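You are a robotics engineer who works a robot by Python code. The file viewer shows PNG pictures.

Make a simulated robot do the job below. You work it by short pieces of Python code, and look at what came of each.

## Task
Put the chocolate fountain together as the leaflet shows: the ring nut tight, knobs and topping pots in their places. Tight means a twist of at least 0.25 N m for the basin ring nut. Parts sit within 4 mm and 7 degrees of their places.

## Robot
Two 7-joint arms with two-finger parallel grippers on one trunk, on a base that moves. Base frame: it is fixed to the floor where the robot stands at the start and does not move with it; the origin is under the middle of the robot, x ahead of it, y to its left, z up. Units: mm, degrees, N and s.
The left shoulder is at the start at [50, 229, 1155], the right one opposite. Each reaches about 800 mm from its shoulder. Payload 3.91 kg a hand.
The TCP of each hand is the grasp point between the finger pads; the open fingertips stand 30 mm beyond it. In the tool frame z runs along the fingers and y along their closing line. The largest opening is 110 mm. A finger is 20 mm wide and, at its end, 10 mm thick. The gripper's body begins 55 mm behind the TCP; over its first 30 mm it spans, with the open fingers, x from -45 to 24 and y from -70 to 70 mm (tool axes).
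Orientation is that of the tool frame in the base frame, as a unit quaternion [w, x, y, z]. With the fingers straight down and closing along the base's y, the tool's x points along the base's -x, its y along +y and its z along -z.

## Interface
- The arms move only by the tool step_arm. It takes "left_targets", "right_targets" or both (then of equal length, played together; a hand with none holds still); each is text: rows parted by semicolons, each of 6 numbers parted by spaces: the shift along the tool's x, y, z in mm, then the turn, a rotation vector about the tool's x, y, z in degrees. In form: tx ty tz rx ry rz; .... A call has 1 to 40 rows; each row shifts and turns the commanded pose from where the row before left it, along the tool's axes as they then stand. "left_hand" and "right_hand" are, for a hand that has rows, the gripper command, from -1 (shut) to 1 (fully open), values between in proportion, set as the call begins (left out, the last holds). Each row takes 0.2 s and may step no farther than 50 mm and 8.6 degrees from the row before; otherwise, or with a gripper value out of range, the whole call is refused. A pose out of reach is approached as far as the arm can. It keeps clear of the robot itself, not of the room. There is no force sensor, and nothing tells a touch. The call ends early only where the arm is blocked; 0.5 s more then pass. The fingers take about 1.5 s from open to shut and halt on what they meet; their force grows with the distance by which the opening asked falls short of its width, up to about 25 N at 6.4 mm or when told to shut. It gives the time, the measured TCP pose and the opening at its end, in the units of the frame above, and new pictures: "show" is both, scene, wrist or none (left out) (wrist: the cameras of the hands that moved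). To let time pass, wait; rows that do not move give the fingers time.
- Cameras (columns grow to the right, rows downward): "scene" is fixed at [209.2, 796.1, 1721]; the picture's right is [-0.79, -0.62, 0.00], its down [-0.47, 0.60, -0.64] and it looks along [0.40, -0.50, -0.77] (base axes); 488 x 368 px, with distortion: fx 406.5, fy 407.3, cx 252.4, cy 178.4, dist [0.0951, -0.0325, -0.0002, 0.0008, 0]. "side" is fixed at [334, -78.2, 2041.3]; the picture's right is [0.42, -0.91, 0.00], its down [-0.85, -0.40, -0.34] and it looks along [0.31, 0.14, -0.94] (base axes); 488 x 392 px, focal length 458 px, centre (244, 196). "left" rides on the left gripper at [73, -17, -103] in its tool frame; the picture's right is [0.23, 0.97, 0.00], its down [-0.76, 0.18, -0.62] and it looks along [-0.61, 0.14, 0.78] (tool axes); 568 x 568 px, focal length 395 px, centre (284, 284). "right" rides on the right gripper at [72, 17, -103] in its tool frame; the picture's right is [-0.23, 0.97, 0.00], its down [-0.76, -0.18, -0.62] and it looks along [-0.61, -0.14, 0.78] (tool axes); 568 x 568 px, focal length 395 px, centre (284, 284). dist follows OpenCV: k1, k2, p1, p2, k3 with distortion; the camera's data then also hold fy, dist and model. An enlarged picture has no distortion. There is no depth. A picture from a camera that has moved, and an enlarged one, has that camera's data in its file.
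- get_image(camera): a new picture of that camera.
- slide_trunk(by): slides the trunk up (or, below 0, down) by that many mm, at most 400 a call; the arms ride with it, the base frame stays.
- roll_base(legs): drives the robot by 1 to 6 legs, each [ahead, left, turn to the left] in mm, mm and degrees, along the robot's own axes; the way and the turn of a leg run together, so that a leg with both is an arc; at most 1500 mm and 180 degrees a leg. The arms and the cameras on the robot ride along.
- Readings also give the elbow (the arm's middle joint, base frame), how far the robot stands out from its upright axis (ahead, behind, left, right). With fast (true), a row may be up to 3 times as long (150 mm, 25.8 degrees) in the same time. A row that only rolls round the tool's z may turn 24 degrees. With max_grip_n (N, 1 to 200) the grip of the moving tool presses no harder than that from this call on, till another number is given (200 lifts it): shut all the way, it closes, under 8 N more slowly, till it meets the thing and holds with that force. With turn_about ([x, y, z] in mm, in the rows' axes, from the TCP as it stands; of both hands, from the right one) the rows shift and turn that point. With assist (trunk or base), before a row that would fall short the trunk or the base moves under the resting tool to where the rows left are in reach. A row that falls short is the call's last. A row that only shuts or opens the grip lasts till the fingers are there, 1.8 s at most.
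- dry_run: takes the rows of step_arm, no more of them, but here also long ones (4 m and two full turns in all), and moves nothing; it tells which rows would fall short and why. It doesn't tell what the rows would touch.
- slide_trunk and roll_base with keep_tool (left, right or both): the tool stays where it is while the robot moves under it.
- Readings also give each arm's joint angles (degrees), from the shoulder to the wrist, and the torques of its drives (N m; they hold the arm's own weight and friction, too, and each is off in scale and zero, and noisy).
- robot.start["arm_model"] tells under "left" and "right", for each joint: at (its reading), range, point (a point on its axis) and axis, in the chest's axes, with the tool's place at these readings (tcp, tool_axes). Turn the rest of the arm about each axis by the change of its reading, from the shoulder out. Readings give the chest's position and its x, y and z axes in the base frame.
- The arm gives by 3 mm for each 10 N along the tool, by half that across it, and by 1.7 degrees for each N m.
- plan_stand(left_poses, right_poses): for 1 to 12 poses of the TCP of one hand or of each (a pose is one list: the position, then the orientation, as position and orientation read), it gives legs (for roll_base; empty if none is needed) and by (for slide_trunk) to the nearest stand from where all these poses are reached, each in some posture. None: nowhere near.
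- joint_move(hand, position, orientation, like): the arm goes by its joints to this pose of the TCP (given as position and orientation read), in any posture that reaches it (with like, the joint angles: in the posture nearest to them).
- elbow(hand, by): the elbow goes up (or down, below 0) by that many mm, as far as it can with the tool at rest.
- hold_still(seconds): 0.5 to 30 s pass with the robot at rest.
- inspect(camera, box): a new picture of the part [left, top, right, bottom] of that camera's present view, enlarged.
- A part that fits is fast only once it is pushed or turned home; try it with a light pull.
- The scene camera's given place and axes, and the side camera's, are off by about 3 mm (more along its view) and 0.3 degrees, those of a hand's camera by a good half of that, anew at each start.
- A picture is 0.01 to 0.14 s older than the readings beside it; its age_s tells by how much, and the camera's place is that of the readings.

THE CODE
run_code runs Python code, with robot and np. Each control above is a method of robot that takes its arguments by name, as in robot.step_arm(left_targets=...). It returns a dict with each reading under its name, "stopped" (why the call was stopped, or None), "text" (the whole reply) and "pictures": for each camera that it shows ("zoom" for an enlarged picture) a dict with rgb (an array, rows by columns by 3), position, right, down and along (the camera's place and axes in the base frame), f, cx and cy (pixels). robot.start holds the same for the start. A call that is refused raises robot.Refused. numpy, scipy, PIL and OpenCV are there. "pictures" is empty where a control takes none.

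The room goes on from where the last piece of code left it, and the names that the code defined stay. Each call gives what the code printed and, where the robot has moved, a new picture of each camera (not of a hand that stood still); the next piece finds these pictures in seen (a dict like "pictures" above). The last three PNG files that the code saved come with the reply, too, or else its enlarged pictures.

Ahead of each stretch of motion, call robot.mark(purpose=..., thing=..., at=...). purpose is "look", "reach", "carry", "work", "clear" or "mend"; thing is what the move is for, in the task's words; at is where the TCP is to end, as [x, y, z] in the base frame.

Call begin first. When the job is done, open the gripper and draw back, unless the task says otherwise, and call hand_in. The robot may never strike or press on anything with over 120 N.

Request:
begin()

```text
The code runs in /workdir/runs/start0.
time_s: 0.0
left_position: [353.9, 336.8, 1133.4]
left_orientation: [0.001, -0.001, 1.0, 0.0]
left_grip_width: 110.0
left_joint angles: [-9.7, 120.5, 26.0, 114.5, 123.1, -89.6, 34.1]
left_joint torques: [5.67, 7.23, 4.55, -3.67, 0.11, -0.11, -0.02]
left_elbow: [96.3, 491.2, 1313.5]
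right_position: [416.5, 1.5, 1212.4]
right_orientation: [0.0, 0.0, 1.0, 0.0]
right_grip_width: 110.3
right_joint angles: [110.5, 8.3, -70.4, 78.1, -73.1, 115.2, -102.9]
right_joint torques: [12.63, 2.14, 5.46, -1.59, 0.04, -0.14, 0.14]
right_elbow: [338.5, -253.4, 1268.2]
trunk travel left (down, up): [-375.0, 128.0]
robot x, y, heading: [-0.2, -1.6, 0.1]
stands out: [461.0, 295.0, 566.0, 323.0]
chest position: [0.3, 0.1, 1154.9]
chest axes: [[1.0, 0.0, 0.0], [0.0, 1.0, 0.0], [0.0, 0.0, 1.0]]
at 0 s; pictures: scene, right, left, side
```

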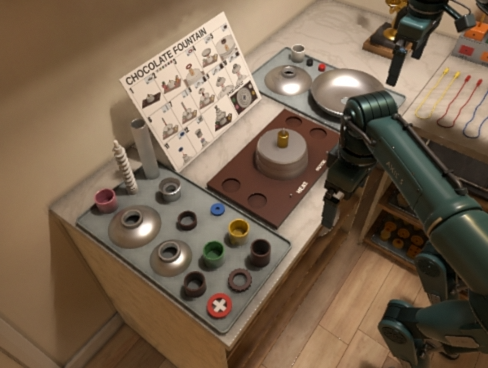

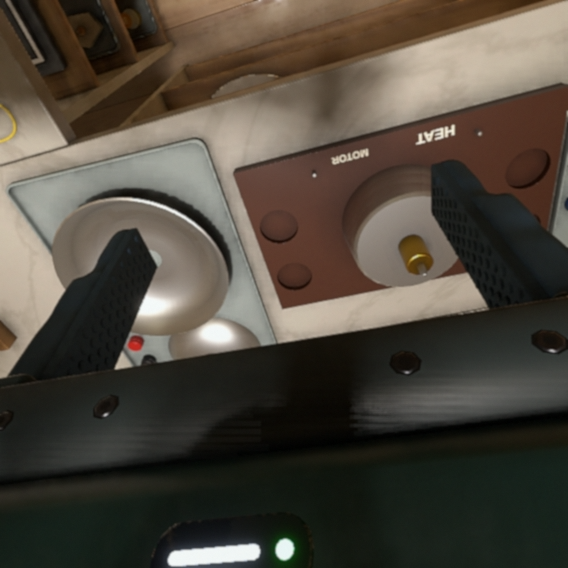

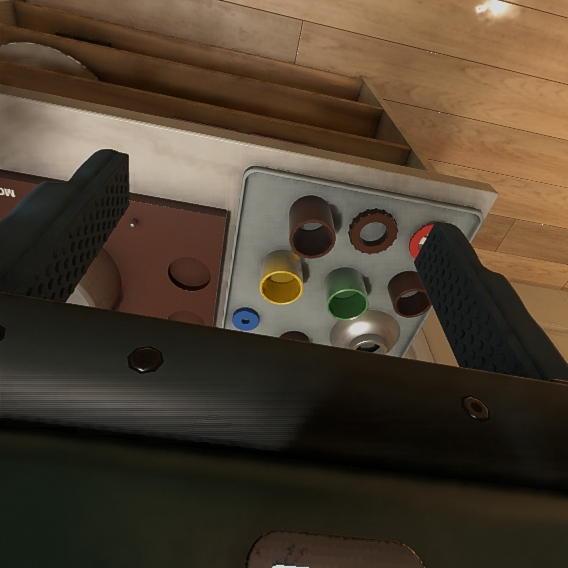

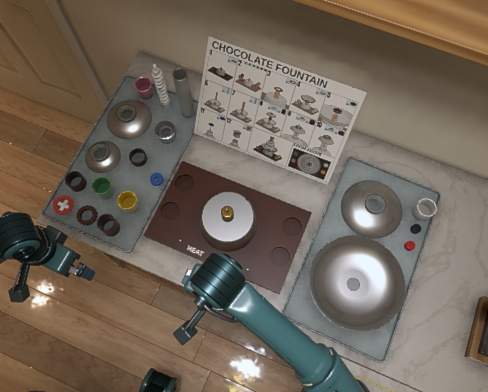

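```python
from PIL import Image
import cv2, json
def save(p,name,scale=1):
    im=Image.fromarray(np.asarray(p['rgb']).astype(np.uint8))
    if scale!=1: im=im.resize((int(im.width*scale),int(im.height*scale)),Image.LANCZOS)
    im.save(name)
r=robot.inspect(camera='side',box=[190,30,370,190])
print(r['text'])
print({k:(v if k!='rgb' else v.shape) for k,v in r['pictures']['zoom'].items()})
print(robot.start.keys())
print(robot.start['arm_model'])
r=robot.inspect(camera='scene',box=[115,5,270,175])
```

```text
2.45 times; it has an f, cx and cy of its own
{'position': array([ 334. ,  -78.2, 2041.3]), 'right': array([ 0.423 , -0.9061,  0.    ]), 'down': array([-0.8521, -0.3978, -0.3402]), 'along': array([ 0.3083,  0.1439, -0.9403]), 'f': 1123.0, 'cx': 155.8, 'cy': 406.7, 'age_s': 0.03, 'rgb': (392, 488, 3)}
dict_keys(['stopped', 'text', 'time_s', 'left_position', 'left_orientation', 'left_grip_width', 'left_joint angles', 'left_joint torques', 'left_elbow', 'right_position', 'right_orientation', 'right_grip_width', 'right_joint angles', 'right_joint torques', 'right_elbow', 'trunk travel left (down, up)', 'robot x, y, heading', 'stands out', 'chest position', 'chest axes', 'pictures', 'arm_model'])
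{'left': {'at': [-9.73, 120.46, 25.98, 114.52, 123.07, -89.58, 34.13], 'range': [[-66.0, 170.0], [-23.0, 147.0], [-147.0, 147.0], [2.0, 144.0], [-164.0, 164.0], [-115.0, 115.0], [-172.0, 172.0]], 'point': [[50.0, 164.6, 0.0], [50.0, 229.0, 0.0], [58.0, 309.2, 46.5], [95.6, 491.8, 159.3], [184.6, 451.9, 169.5], [353.6, 337.7, 168.1], [353.6, 337.7, 113.1]], 'axis': [[0.0, -1.0, 0.0], [0.9856, 0.0, -0.169], [-0.0857, -0.862, -0.4997], [0.3007, 0.4558, -0.8378], [-0.8286, 0.5598, 0.0071], [-0.5598, -0.8286, -0.0004], [-0.0005, -0.0002, 1.0]], 'slides': [False, False, False, False, False, False, False], 'tcp': [353.7, 337.7, -21.9], 'tool_axes': [[-1.0, -0.0015, -0.0005], [-0.0015, 1.0, 0.0002], [0.0005, 0.0002, -1.0]]}, 'right': {'at': [110.46, 8.34, -70.44, 78.06, -73.06, 115.16, -102.93], 'range': [[-66.0, 170.0], [-23.0, 147.0], [-147.0, 147.0], [2.0, 144.0], [-164.0, 164.0], [-115.0, 115.0], [-172.0, 172.0]], 'point': [[50.0, -164.6, 0.0], [50.0, -229.0, 0.0], [136.2, -242.5, 32.2], [337.6, -255.3, 114.4], [375.1, -177.4, 160.5], [416.5, 2.6, 247.3], [416.5, 2.6, 192.3]], 'axis': [[0.0, -1.0, 0.0], [0.3495, 0.0, -0.9369], [0.927, -0.1451, 0.3458], [-0.3749, -0.3313, 0.8659], [0.2026, 0.8821, 0.4253], [-0.9746, 0.2238, 0.0002], [-0.0002, 0.0001, -1.0]], 'slides': [False, False, False, False, False, False, False], 'tcp': [416.4, 2.6, 57.3], 'tool_axes': [[-1.0, -0.0001, 0.0002], [-0.0001, 1.0, 0.0001], [-0.0002, 0.0001, -1.0]]}}
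at 0 s; pictures: 002_zoom.png, 003_zoom.png
```

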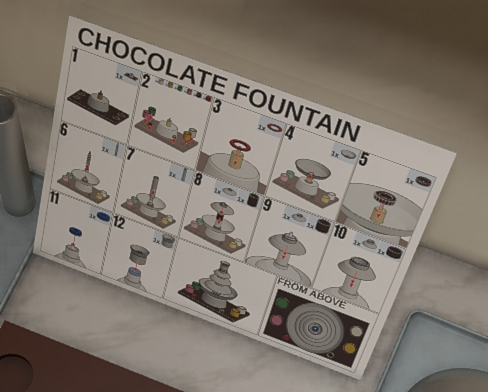

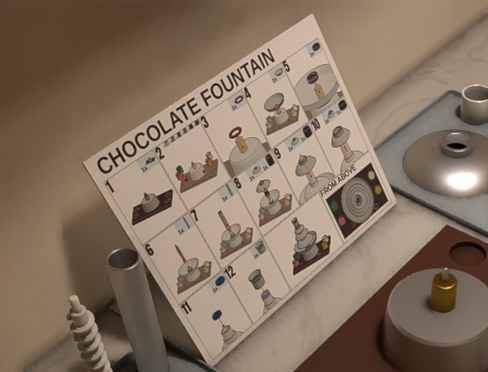

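```python
def zoom(cam,box):
    r=robot.inspect(camera=cam,box=[int(b) for b in box]); return r['pictures']['zoom']
def mosaic(cam,box,k=6):
    # 6x mosaic of the box
    W,H={'side':(488,392),'scene':(488,368),'left':(568,568),'right':(568,568)}[cam]
    tw,th=int(W/k),int(H/k)
    x0,y0,x1,y1=box
    out=np.zeros((int((y1-y0)*k),int((x1-x0)*k),3),np.uint8)
    P0={'side':(458,244,196)}.get(cam)
    tiles=[]
    y=y0
    while y<y1:
        x=x0
        while x<x1:
            tiles.append(zoom(cam,[x,y,min(x+tw,W),min(y+th,H)]))
            x+=tw-6
        y+=th-6
    return tiles
def stitch(tiles,f0,cx0,cy0,box,k=6):
    x0,y0,x1,y1=box
    w,h=int((x1-x0)*k),int((y1-y0)*k)
    F=f0*k; CX=(cx0-x0)*k; CY=(cy0-y0)*k
    out=np.zeros((h,w,3),np.float32); ws=np.zeros((h,w),np.float32)
    for t in tiles:
        s=F/t['f']
        M=np.array([[s,0,CX-s*t['cx']],[0,s,CY-s*t['cy']]])
        im=cv2.warpAffine(t['rgb'].astype(np.float32),M,(w,h),flags=cv2.INTER_CUBIC)
        m=np.zeros(t['rgb'].shape[:2],np.float32); m[2:-2,2:-2]=1
        m=cv2.warpAffine(m,M,(w,h))
        out+=im*m[...,None]; ws+=m
    out=(out/np.maximum(ws,1e-3)[...,None]).clip(0,255).astype(np.uint8)
    p=dict(tiles[0]); p.update(rgb=out,f=F,cx=CX,cy=CY)
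    return p
box=[198,30,372,190]
T=mosaic('side',box)
print([(t['f'],t['cx'],t['cy']) for t in T])
LF=stitch(T,458,244,196,box)
save(LF,'leaf_side.png')
```

```text
[(2761.6, 277.1, 1000.3), (2761.6, -174.7, 1000.3), (2761.6, -626.6, 1000.3), (2761.6, 277.1, 644.8), (2761.6, -174.7, 644.8), (2761.6, -626.6, 644.8), (2761.6, 277.1, 289.4), (2761.6, -174.7, 289.4), (2761.6, -626.6, 289.4)]
at 0 s; pictures: leaf_side.png
```

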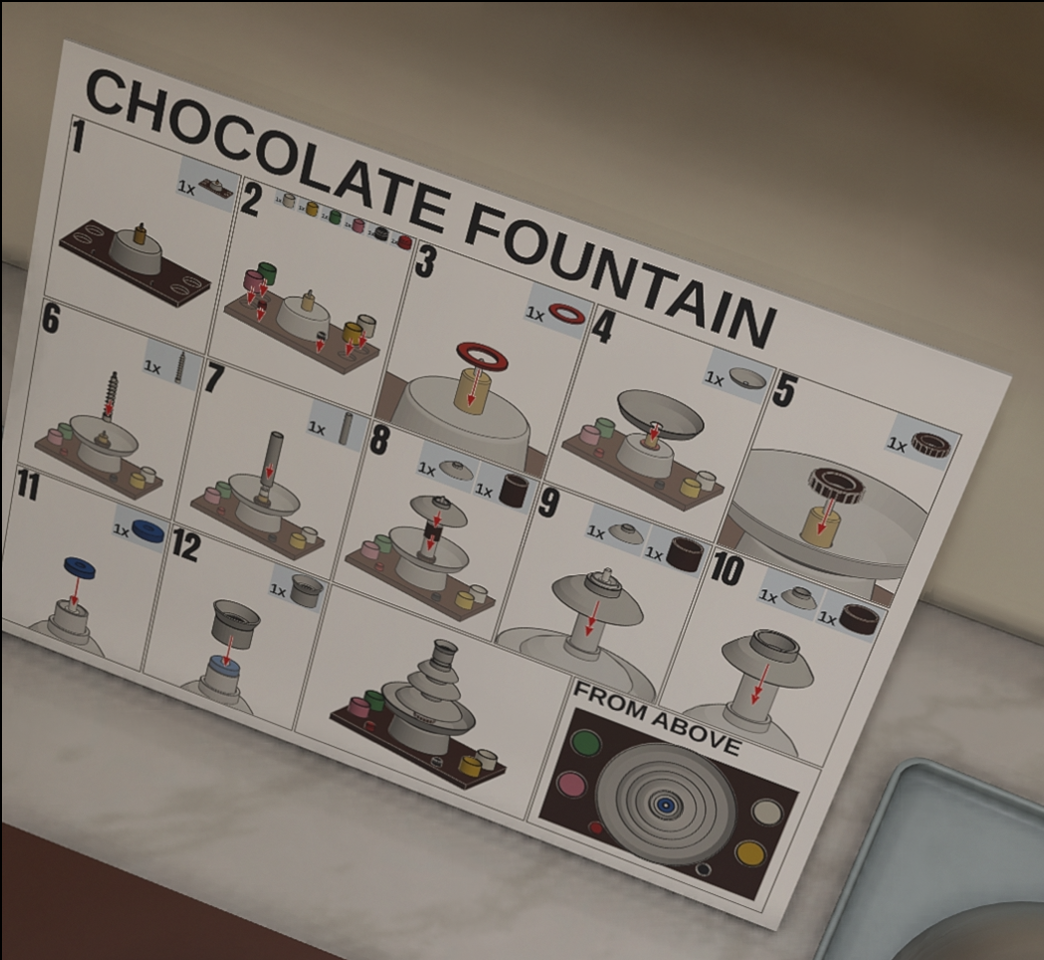

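```python
# rectify leaflet
src=np.float32([[64,40],[1012,376],[778,930],[-18,628]])
dst=np.float32([[0,0],[1800,0],[1800,1270],[0,1270]])
Hh=cv2.getPerspectiveTransform(src,dst)
Image.fromarray(cv2.warpPerspective(LF['rgb'],Hh,(1800,1270),flags=cv2.INTER_CUBIC)).save('leaf_rect.png')
box=[36,55,206,260]
SL=stitch(mosaic('side',box),458,244,196,box); save(SL,'side_left.png')
box=[280,150,445,365]
SR=stitch(mosaic('side',box),458,244,196,box); save(SR,'side_right.png')
```

```text
at 0 s; pictures: leaf_rect.png, side_left.png, side_right.png
```

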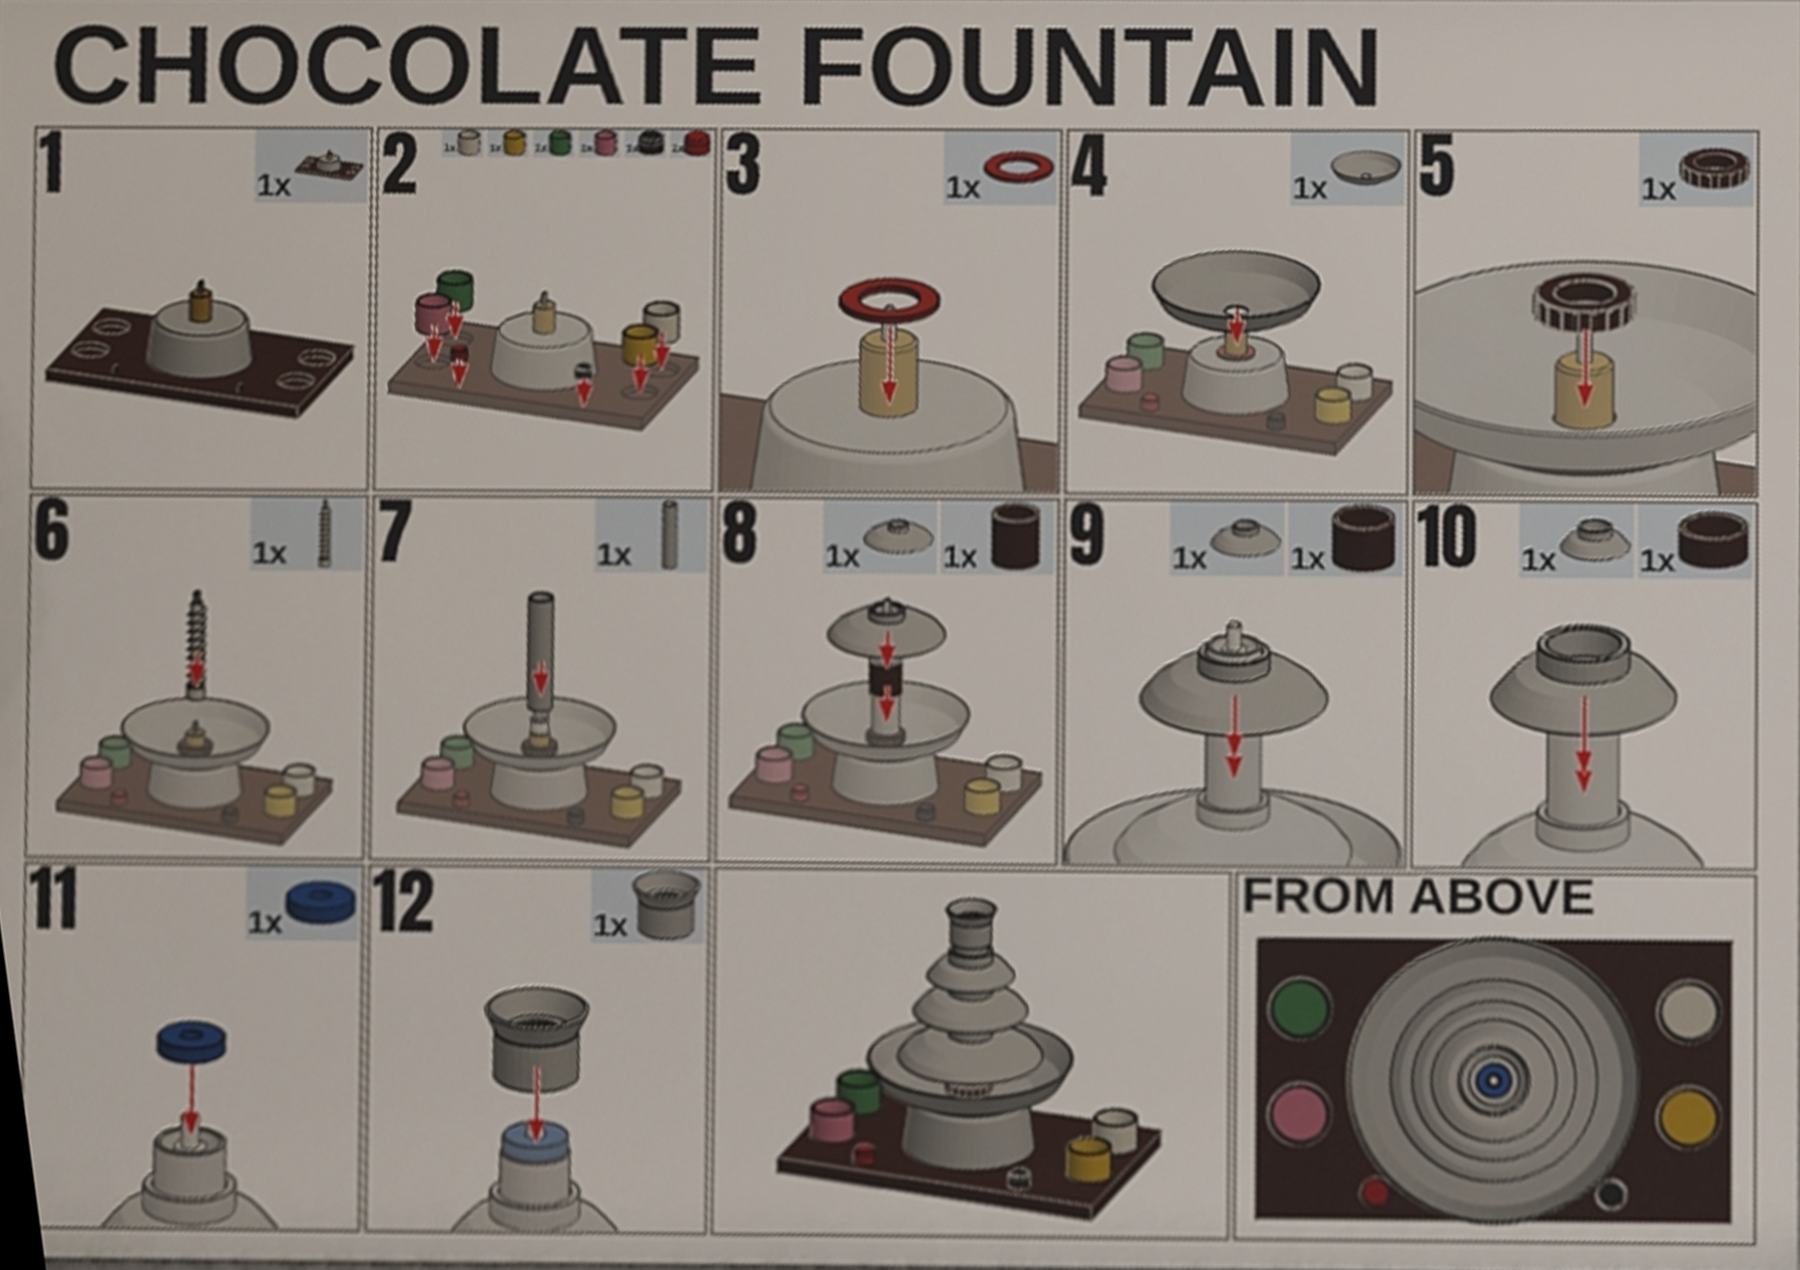

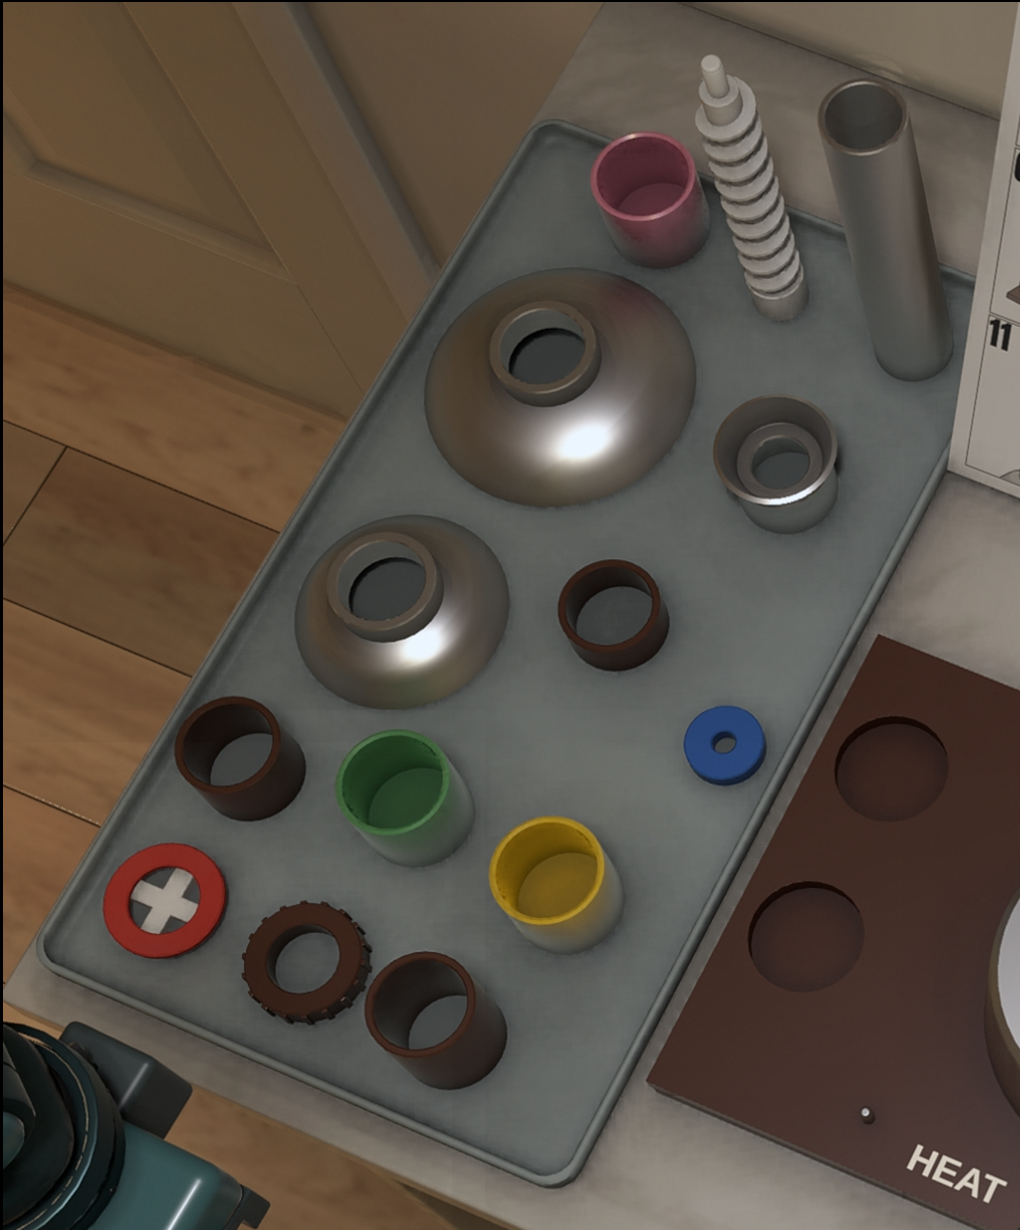

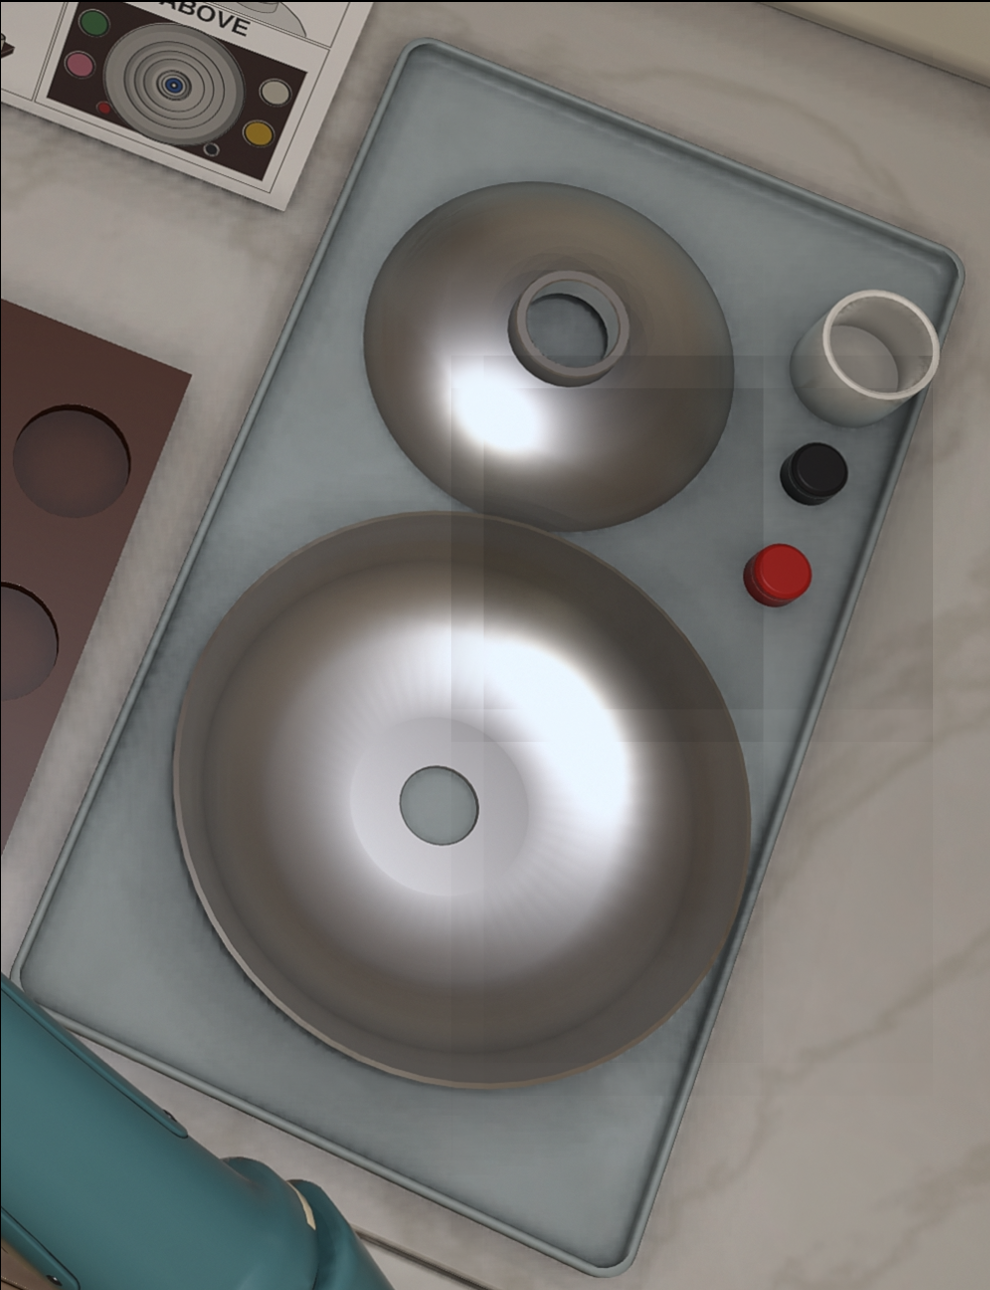

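```python
box=[140,150,320,305]
SB=stitch(mosaic('side',box),458,244,196,box); save(SB,'side_base.png')
def stitch2(tiles,k=6,f0=None):
    # tiles share axes; build union
    F=tiles[0]['f']
    xs=[];ys=[]
    for t in tiles:
        h,w=t['rgb'].shape[:2]; s=F/t['f']
        xs+=[-t['cx']*s,(w-t['cx'])*s]; ys+=[-t['cy']*s,(h-t['cy'])*s]
    CX=-min(xs);CY=-min(ys);w=int(max(xs)-min(xs));h=int(max(ys)-min(ys))
    out=np.zeros((h,w,3),np.float32); ws=np.zeros((h,w),np.float32)
    for t in tiles:
        s=F/t['f']
        M=np.array([[s,0,CX-s*t['cx']],[0,s,CY-s*t['cy']]])
        im=cv2.warpAffine(t['rgb'].astype(np.float32),M,(w,h),flags=cv2.INTER_CUBIC)
        m=np.zeros(t['rgb'].shape[:2],np.float32); m[2:-2,2:-2]=1
        m=cv2.warpAffine(m,M,(w,h))
        out+=im*m[...,None]; ws+=m
    out=(out/np.maximum(ws,1e-3)[...,None]).clip(0,255).astype(np.uint8)
    p=dict(tiles[0]); p.update(rgb=out,f=F,cx=CX,cy=CY)
    return p
T=mosaic('scene',[70,115,290,335])
print([(t['f'],t['cx'],t['cy'],t['along']) for t in T])
CL=stitch2(T); save(CL,'scene_left.png')
T=mosaic('scene',[200,40,410,220])
CR=stitch2(T); save(CR,'scene_right.png')
for p in (SL,SR,SB,CL,CR): print(p['f'],p['cx'],p['cy'],p['rgb'].shape)
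```

```text
[(2506.5, 1107.6, 386.9, array([ 0.3954, -0.5047, -0.7675])), (2465.8, 647.5, 384.5, array([ 0.3954, -0.5047, -0.7675])), (2450.9, 195.2, 383.4, array([ 0.3954, -0.5047, -0.7675])), (2503.2, 1106.7, 51.4, array([ 0.3954, -0.5047, -0.7675])), (2468.3, 648.1, 52.6, array([ 0.3954, -0.5047, -0.7675])), (2450.9, 195.2, 53.2, array([ 0.3954, -0.5047, -0.7675])), (2503.2, 1105.0, -281.5, array([ 0.3954, -0.5047, -0.7675])), (2465.8, 647.0, -277.5, array([ 0.3954, -0.5047, -0.7675])), (2455.9, 195.1, -276.1, array([ 0.3954, -0.5047, -0.7675])), (2508.9, 1102.6, -612.0, array([ 0.3954, -0.5047, -0.7675])), (2473.3, 646.4, -605.7, array([ 0.3954, -0.5047, -0.7675])), (2465.8, 195.4, -604.7, array([ 0.3954, -0.5047, -0.7675]))]
2748 1248 846 (1230, 1020, 3)
2748 -216 276 (1290, 990, 3)
2748 624 276 (930, 1080, 3)
2506.5 1108.1589765100673 392.0976376025133 (1384, 1407, 3)
2458.4 316.56576767717985 832.0 (1361, 1380, 3)
at 0 s; pictures: side_base.png, scene_left.png, scene_right.png
```

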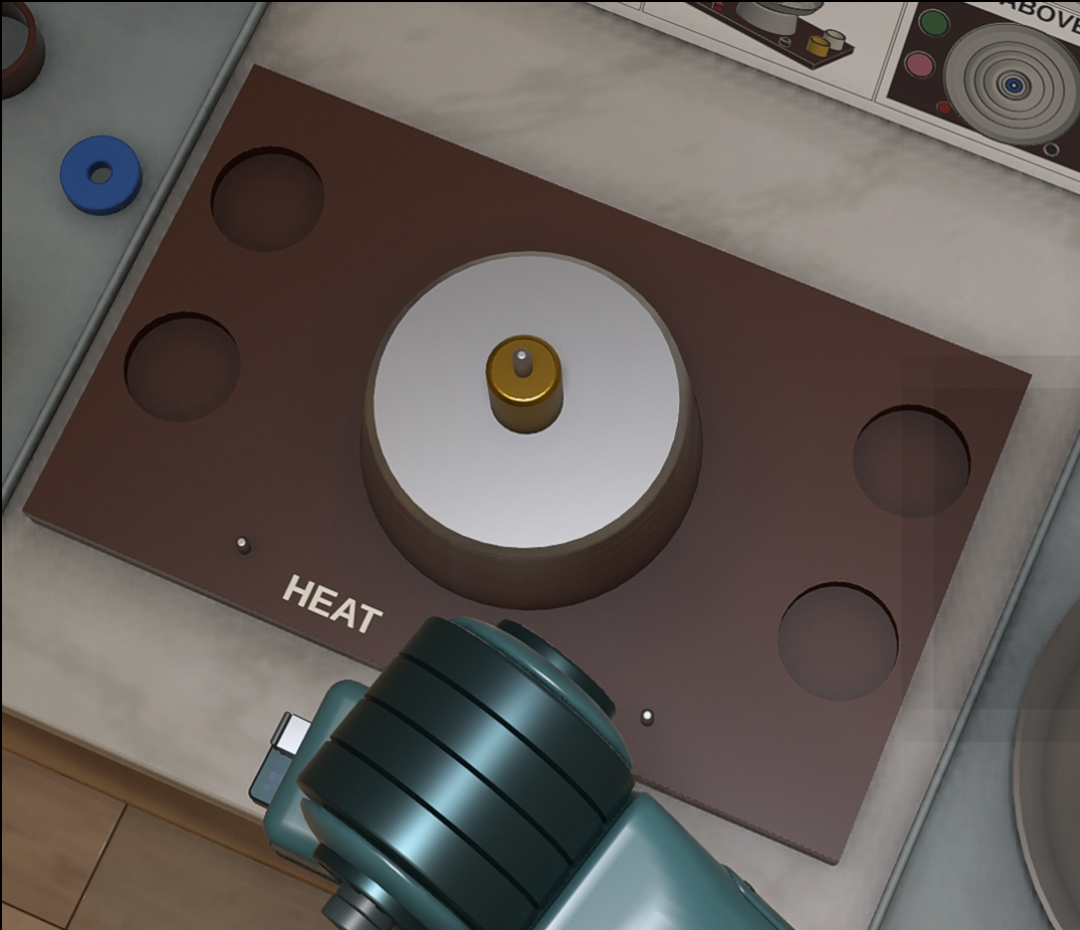

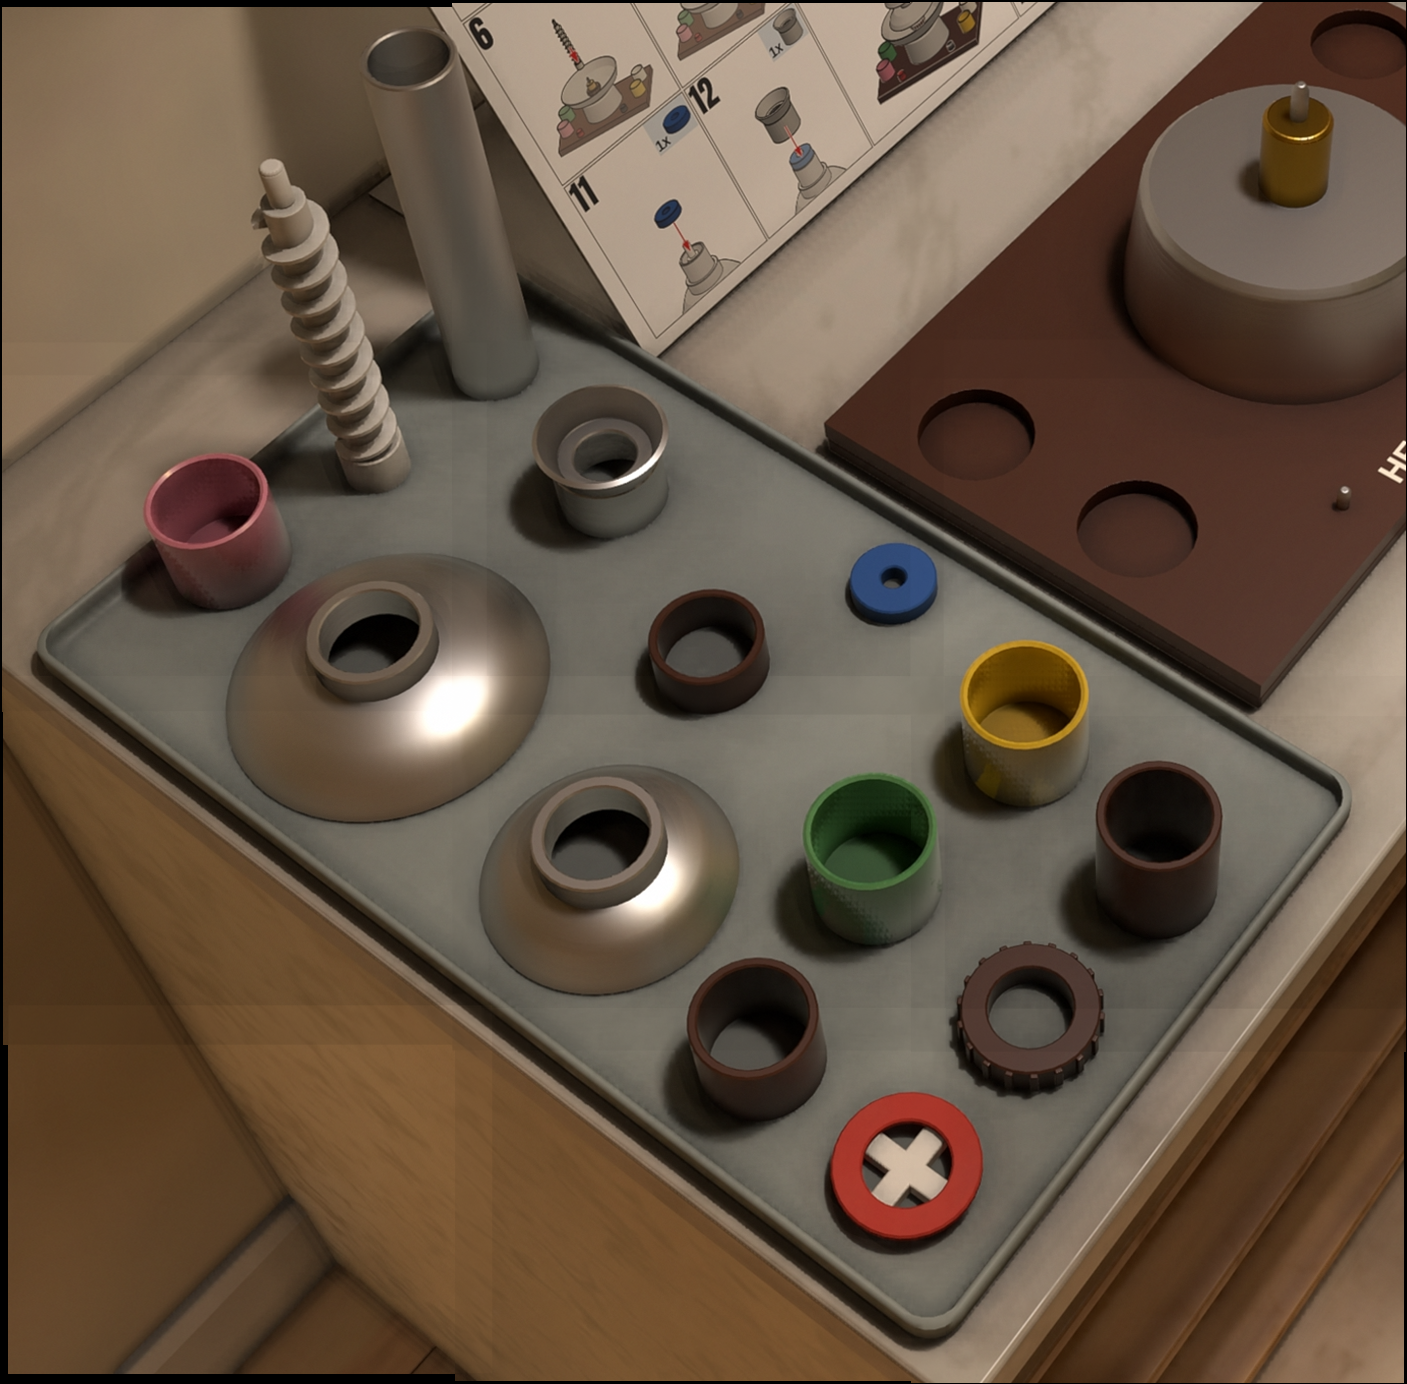

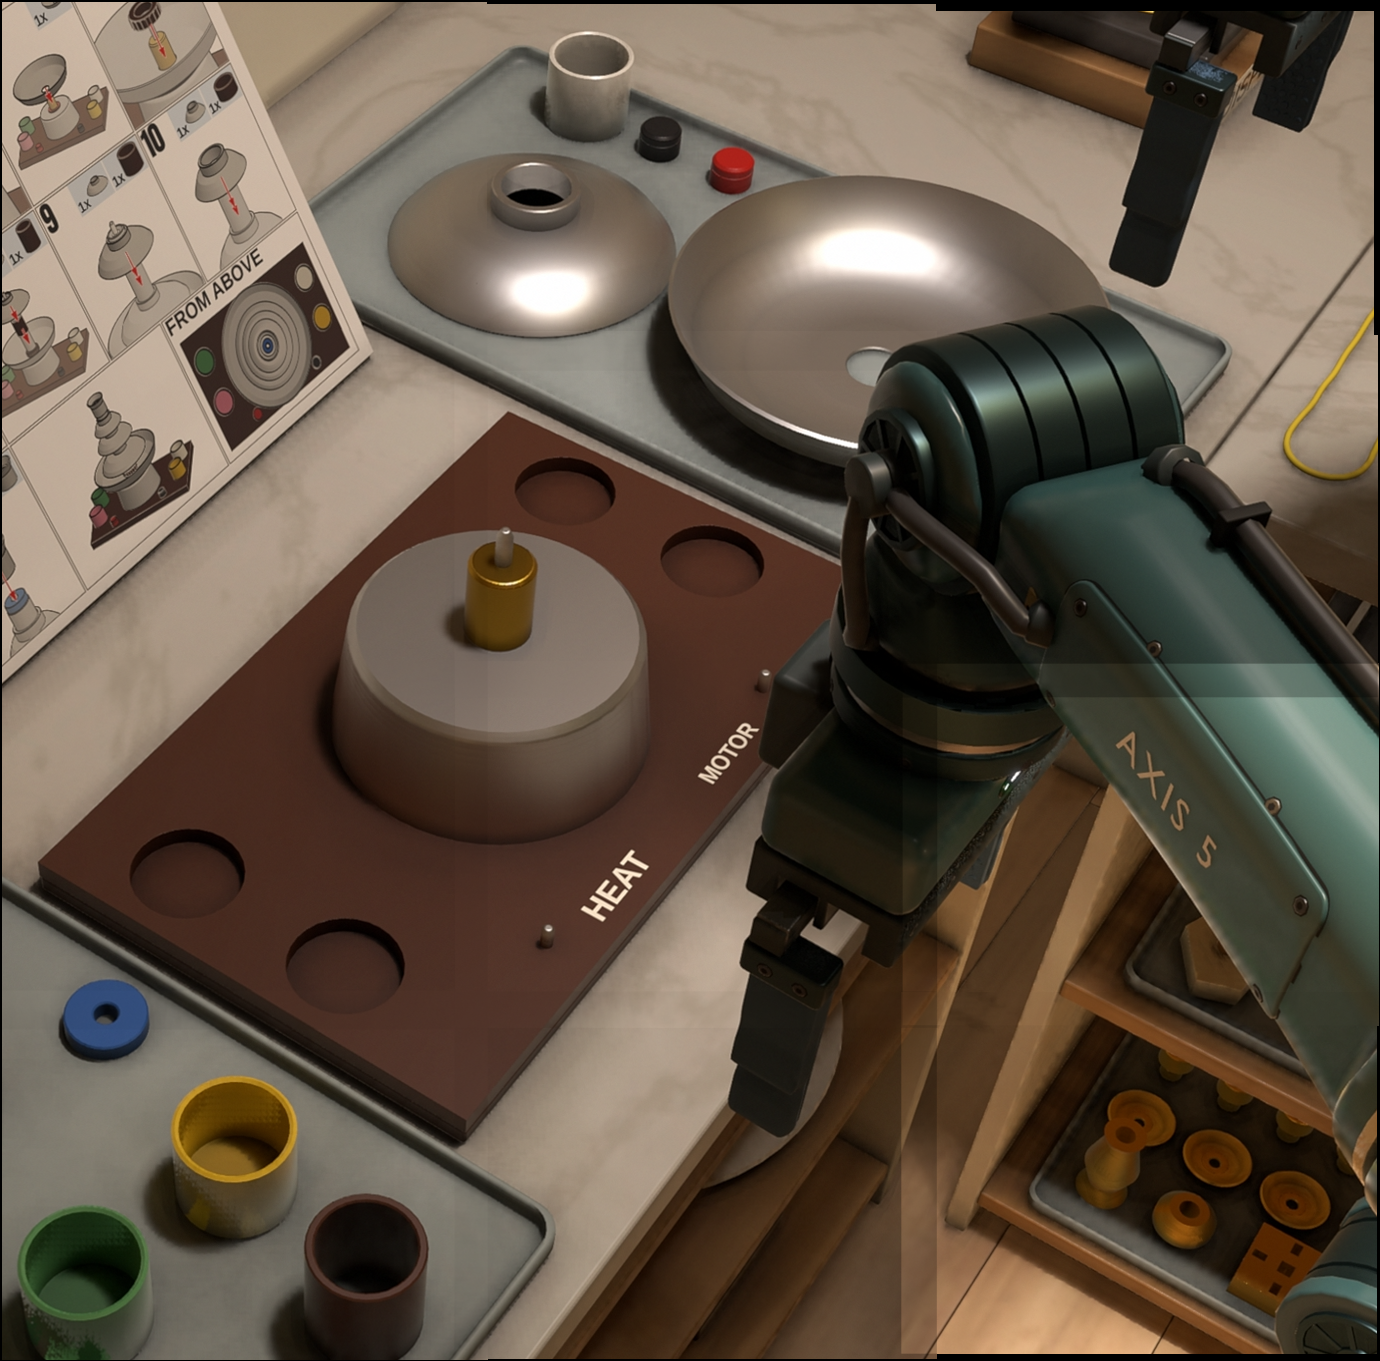

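```python
HL=stitch2(mosaic('left',[100,160,470,350],k=4)); save(HL,'hl.png')
HR=stitch2(mosaic('right',[220,90,568,310],k=4)); save(HR,'hr.png')
HR2=stitch2(mosaic('right',[0,130,280,370],k=4)); save(HR2,'hr2.png')
for p in (HL,HR,HR2): print(p['f'],p['cx'],p['cy'],p['rgb'].shape,p['position'],p['right'],p['down'],p['along'])
```

```text
1578.7 736.0 496.0 (1112, 1656, 3) [ 280.8  321.7 1236.1] [-2.267e-01  9.740e-01  4.000e-04] [0.7619 0.177  0.623 ] [ 0.6067  0.1416 -0.7822]
1578.7 256.0 776.0 (1112, 1392, 3) [ 344.5   19.1 1315.6] [2.261e-01 9.741e-01 5.000e-04] [ 0.7623 -0.1773  0.6224] [ 0.6064 -0.1404 -0.7827]
1578.7 1136.0 616.0 (1112, 1656, 3) [ 344.5   19.1 1315.6] [2.261e-01 9.741e-01 5.000e-04] [ 0.7623 -0.1773  0.6224] [ 0.6064 -0.1404 -0.7827]
at 0 s; pictures: hl.png, hr.png, hr2.png
```

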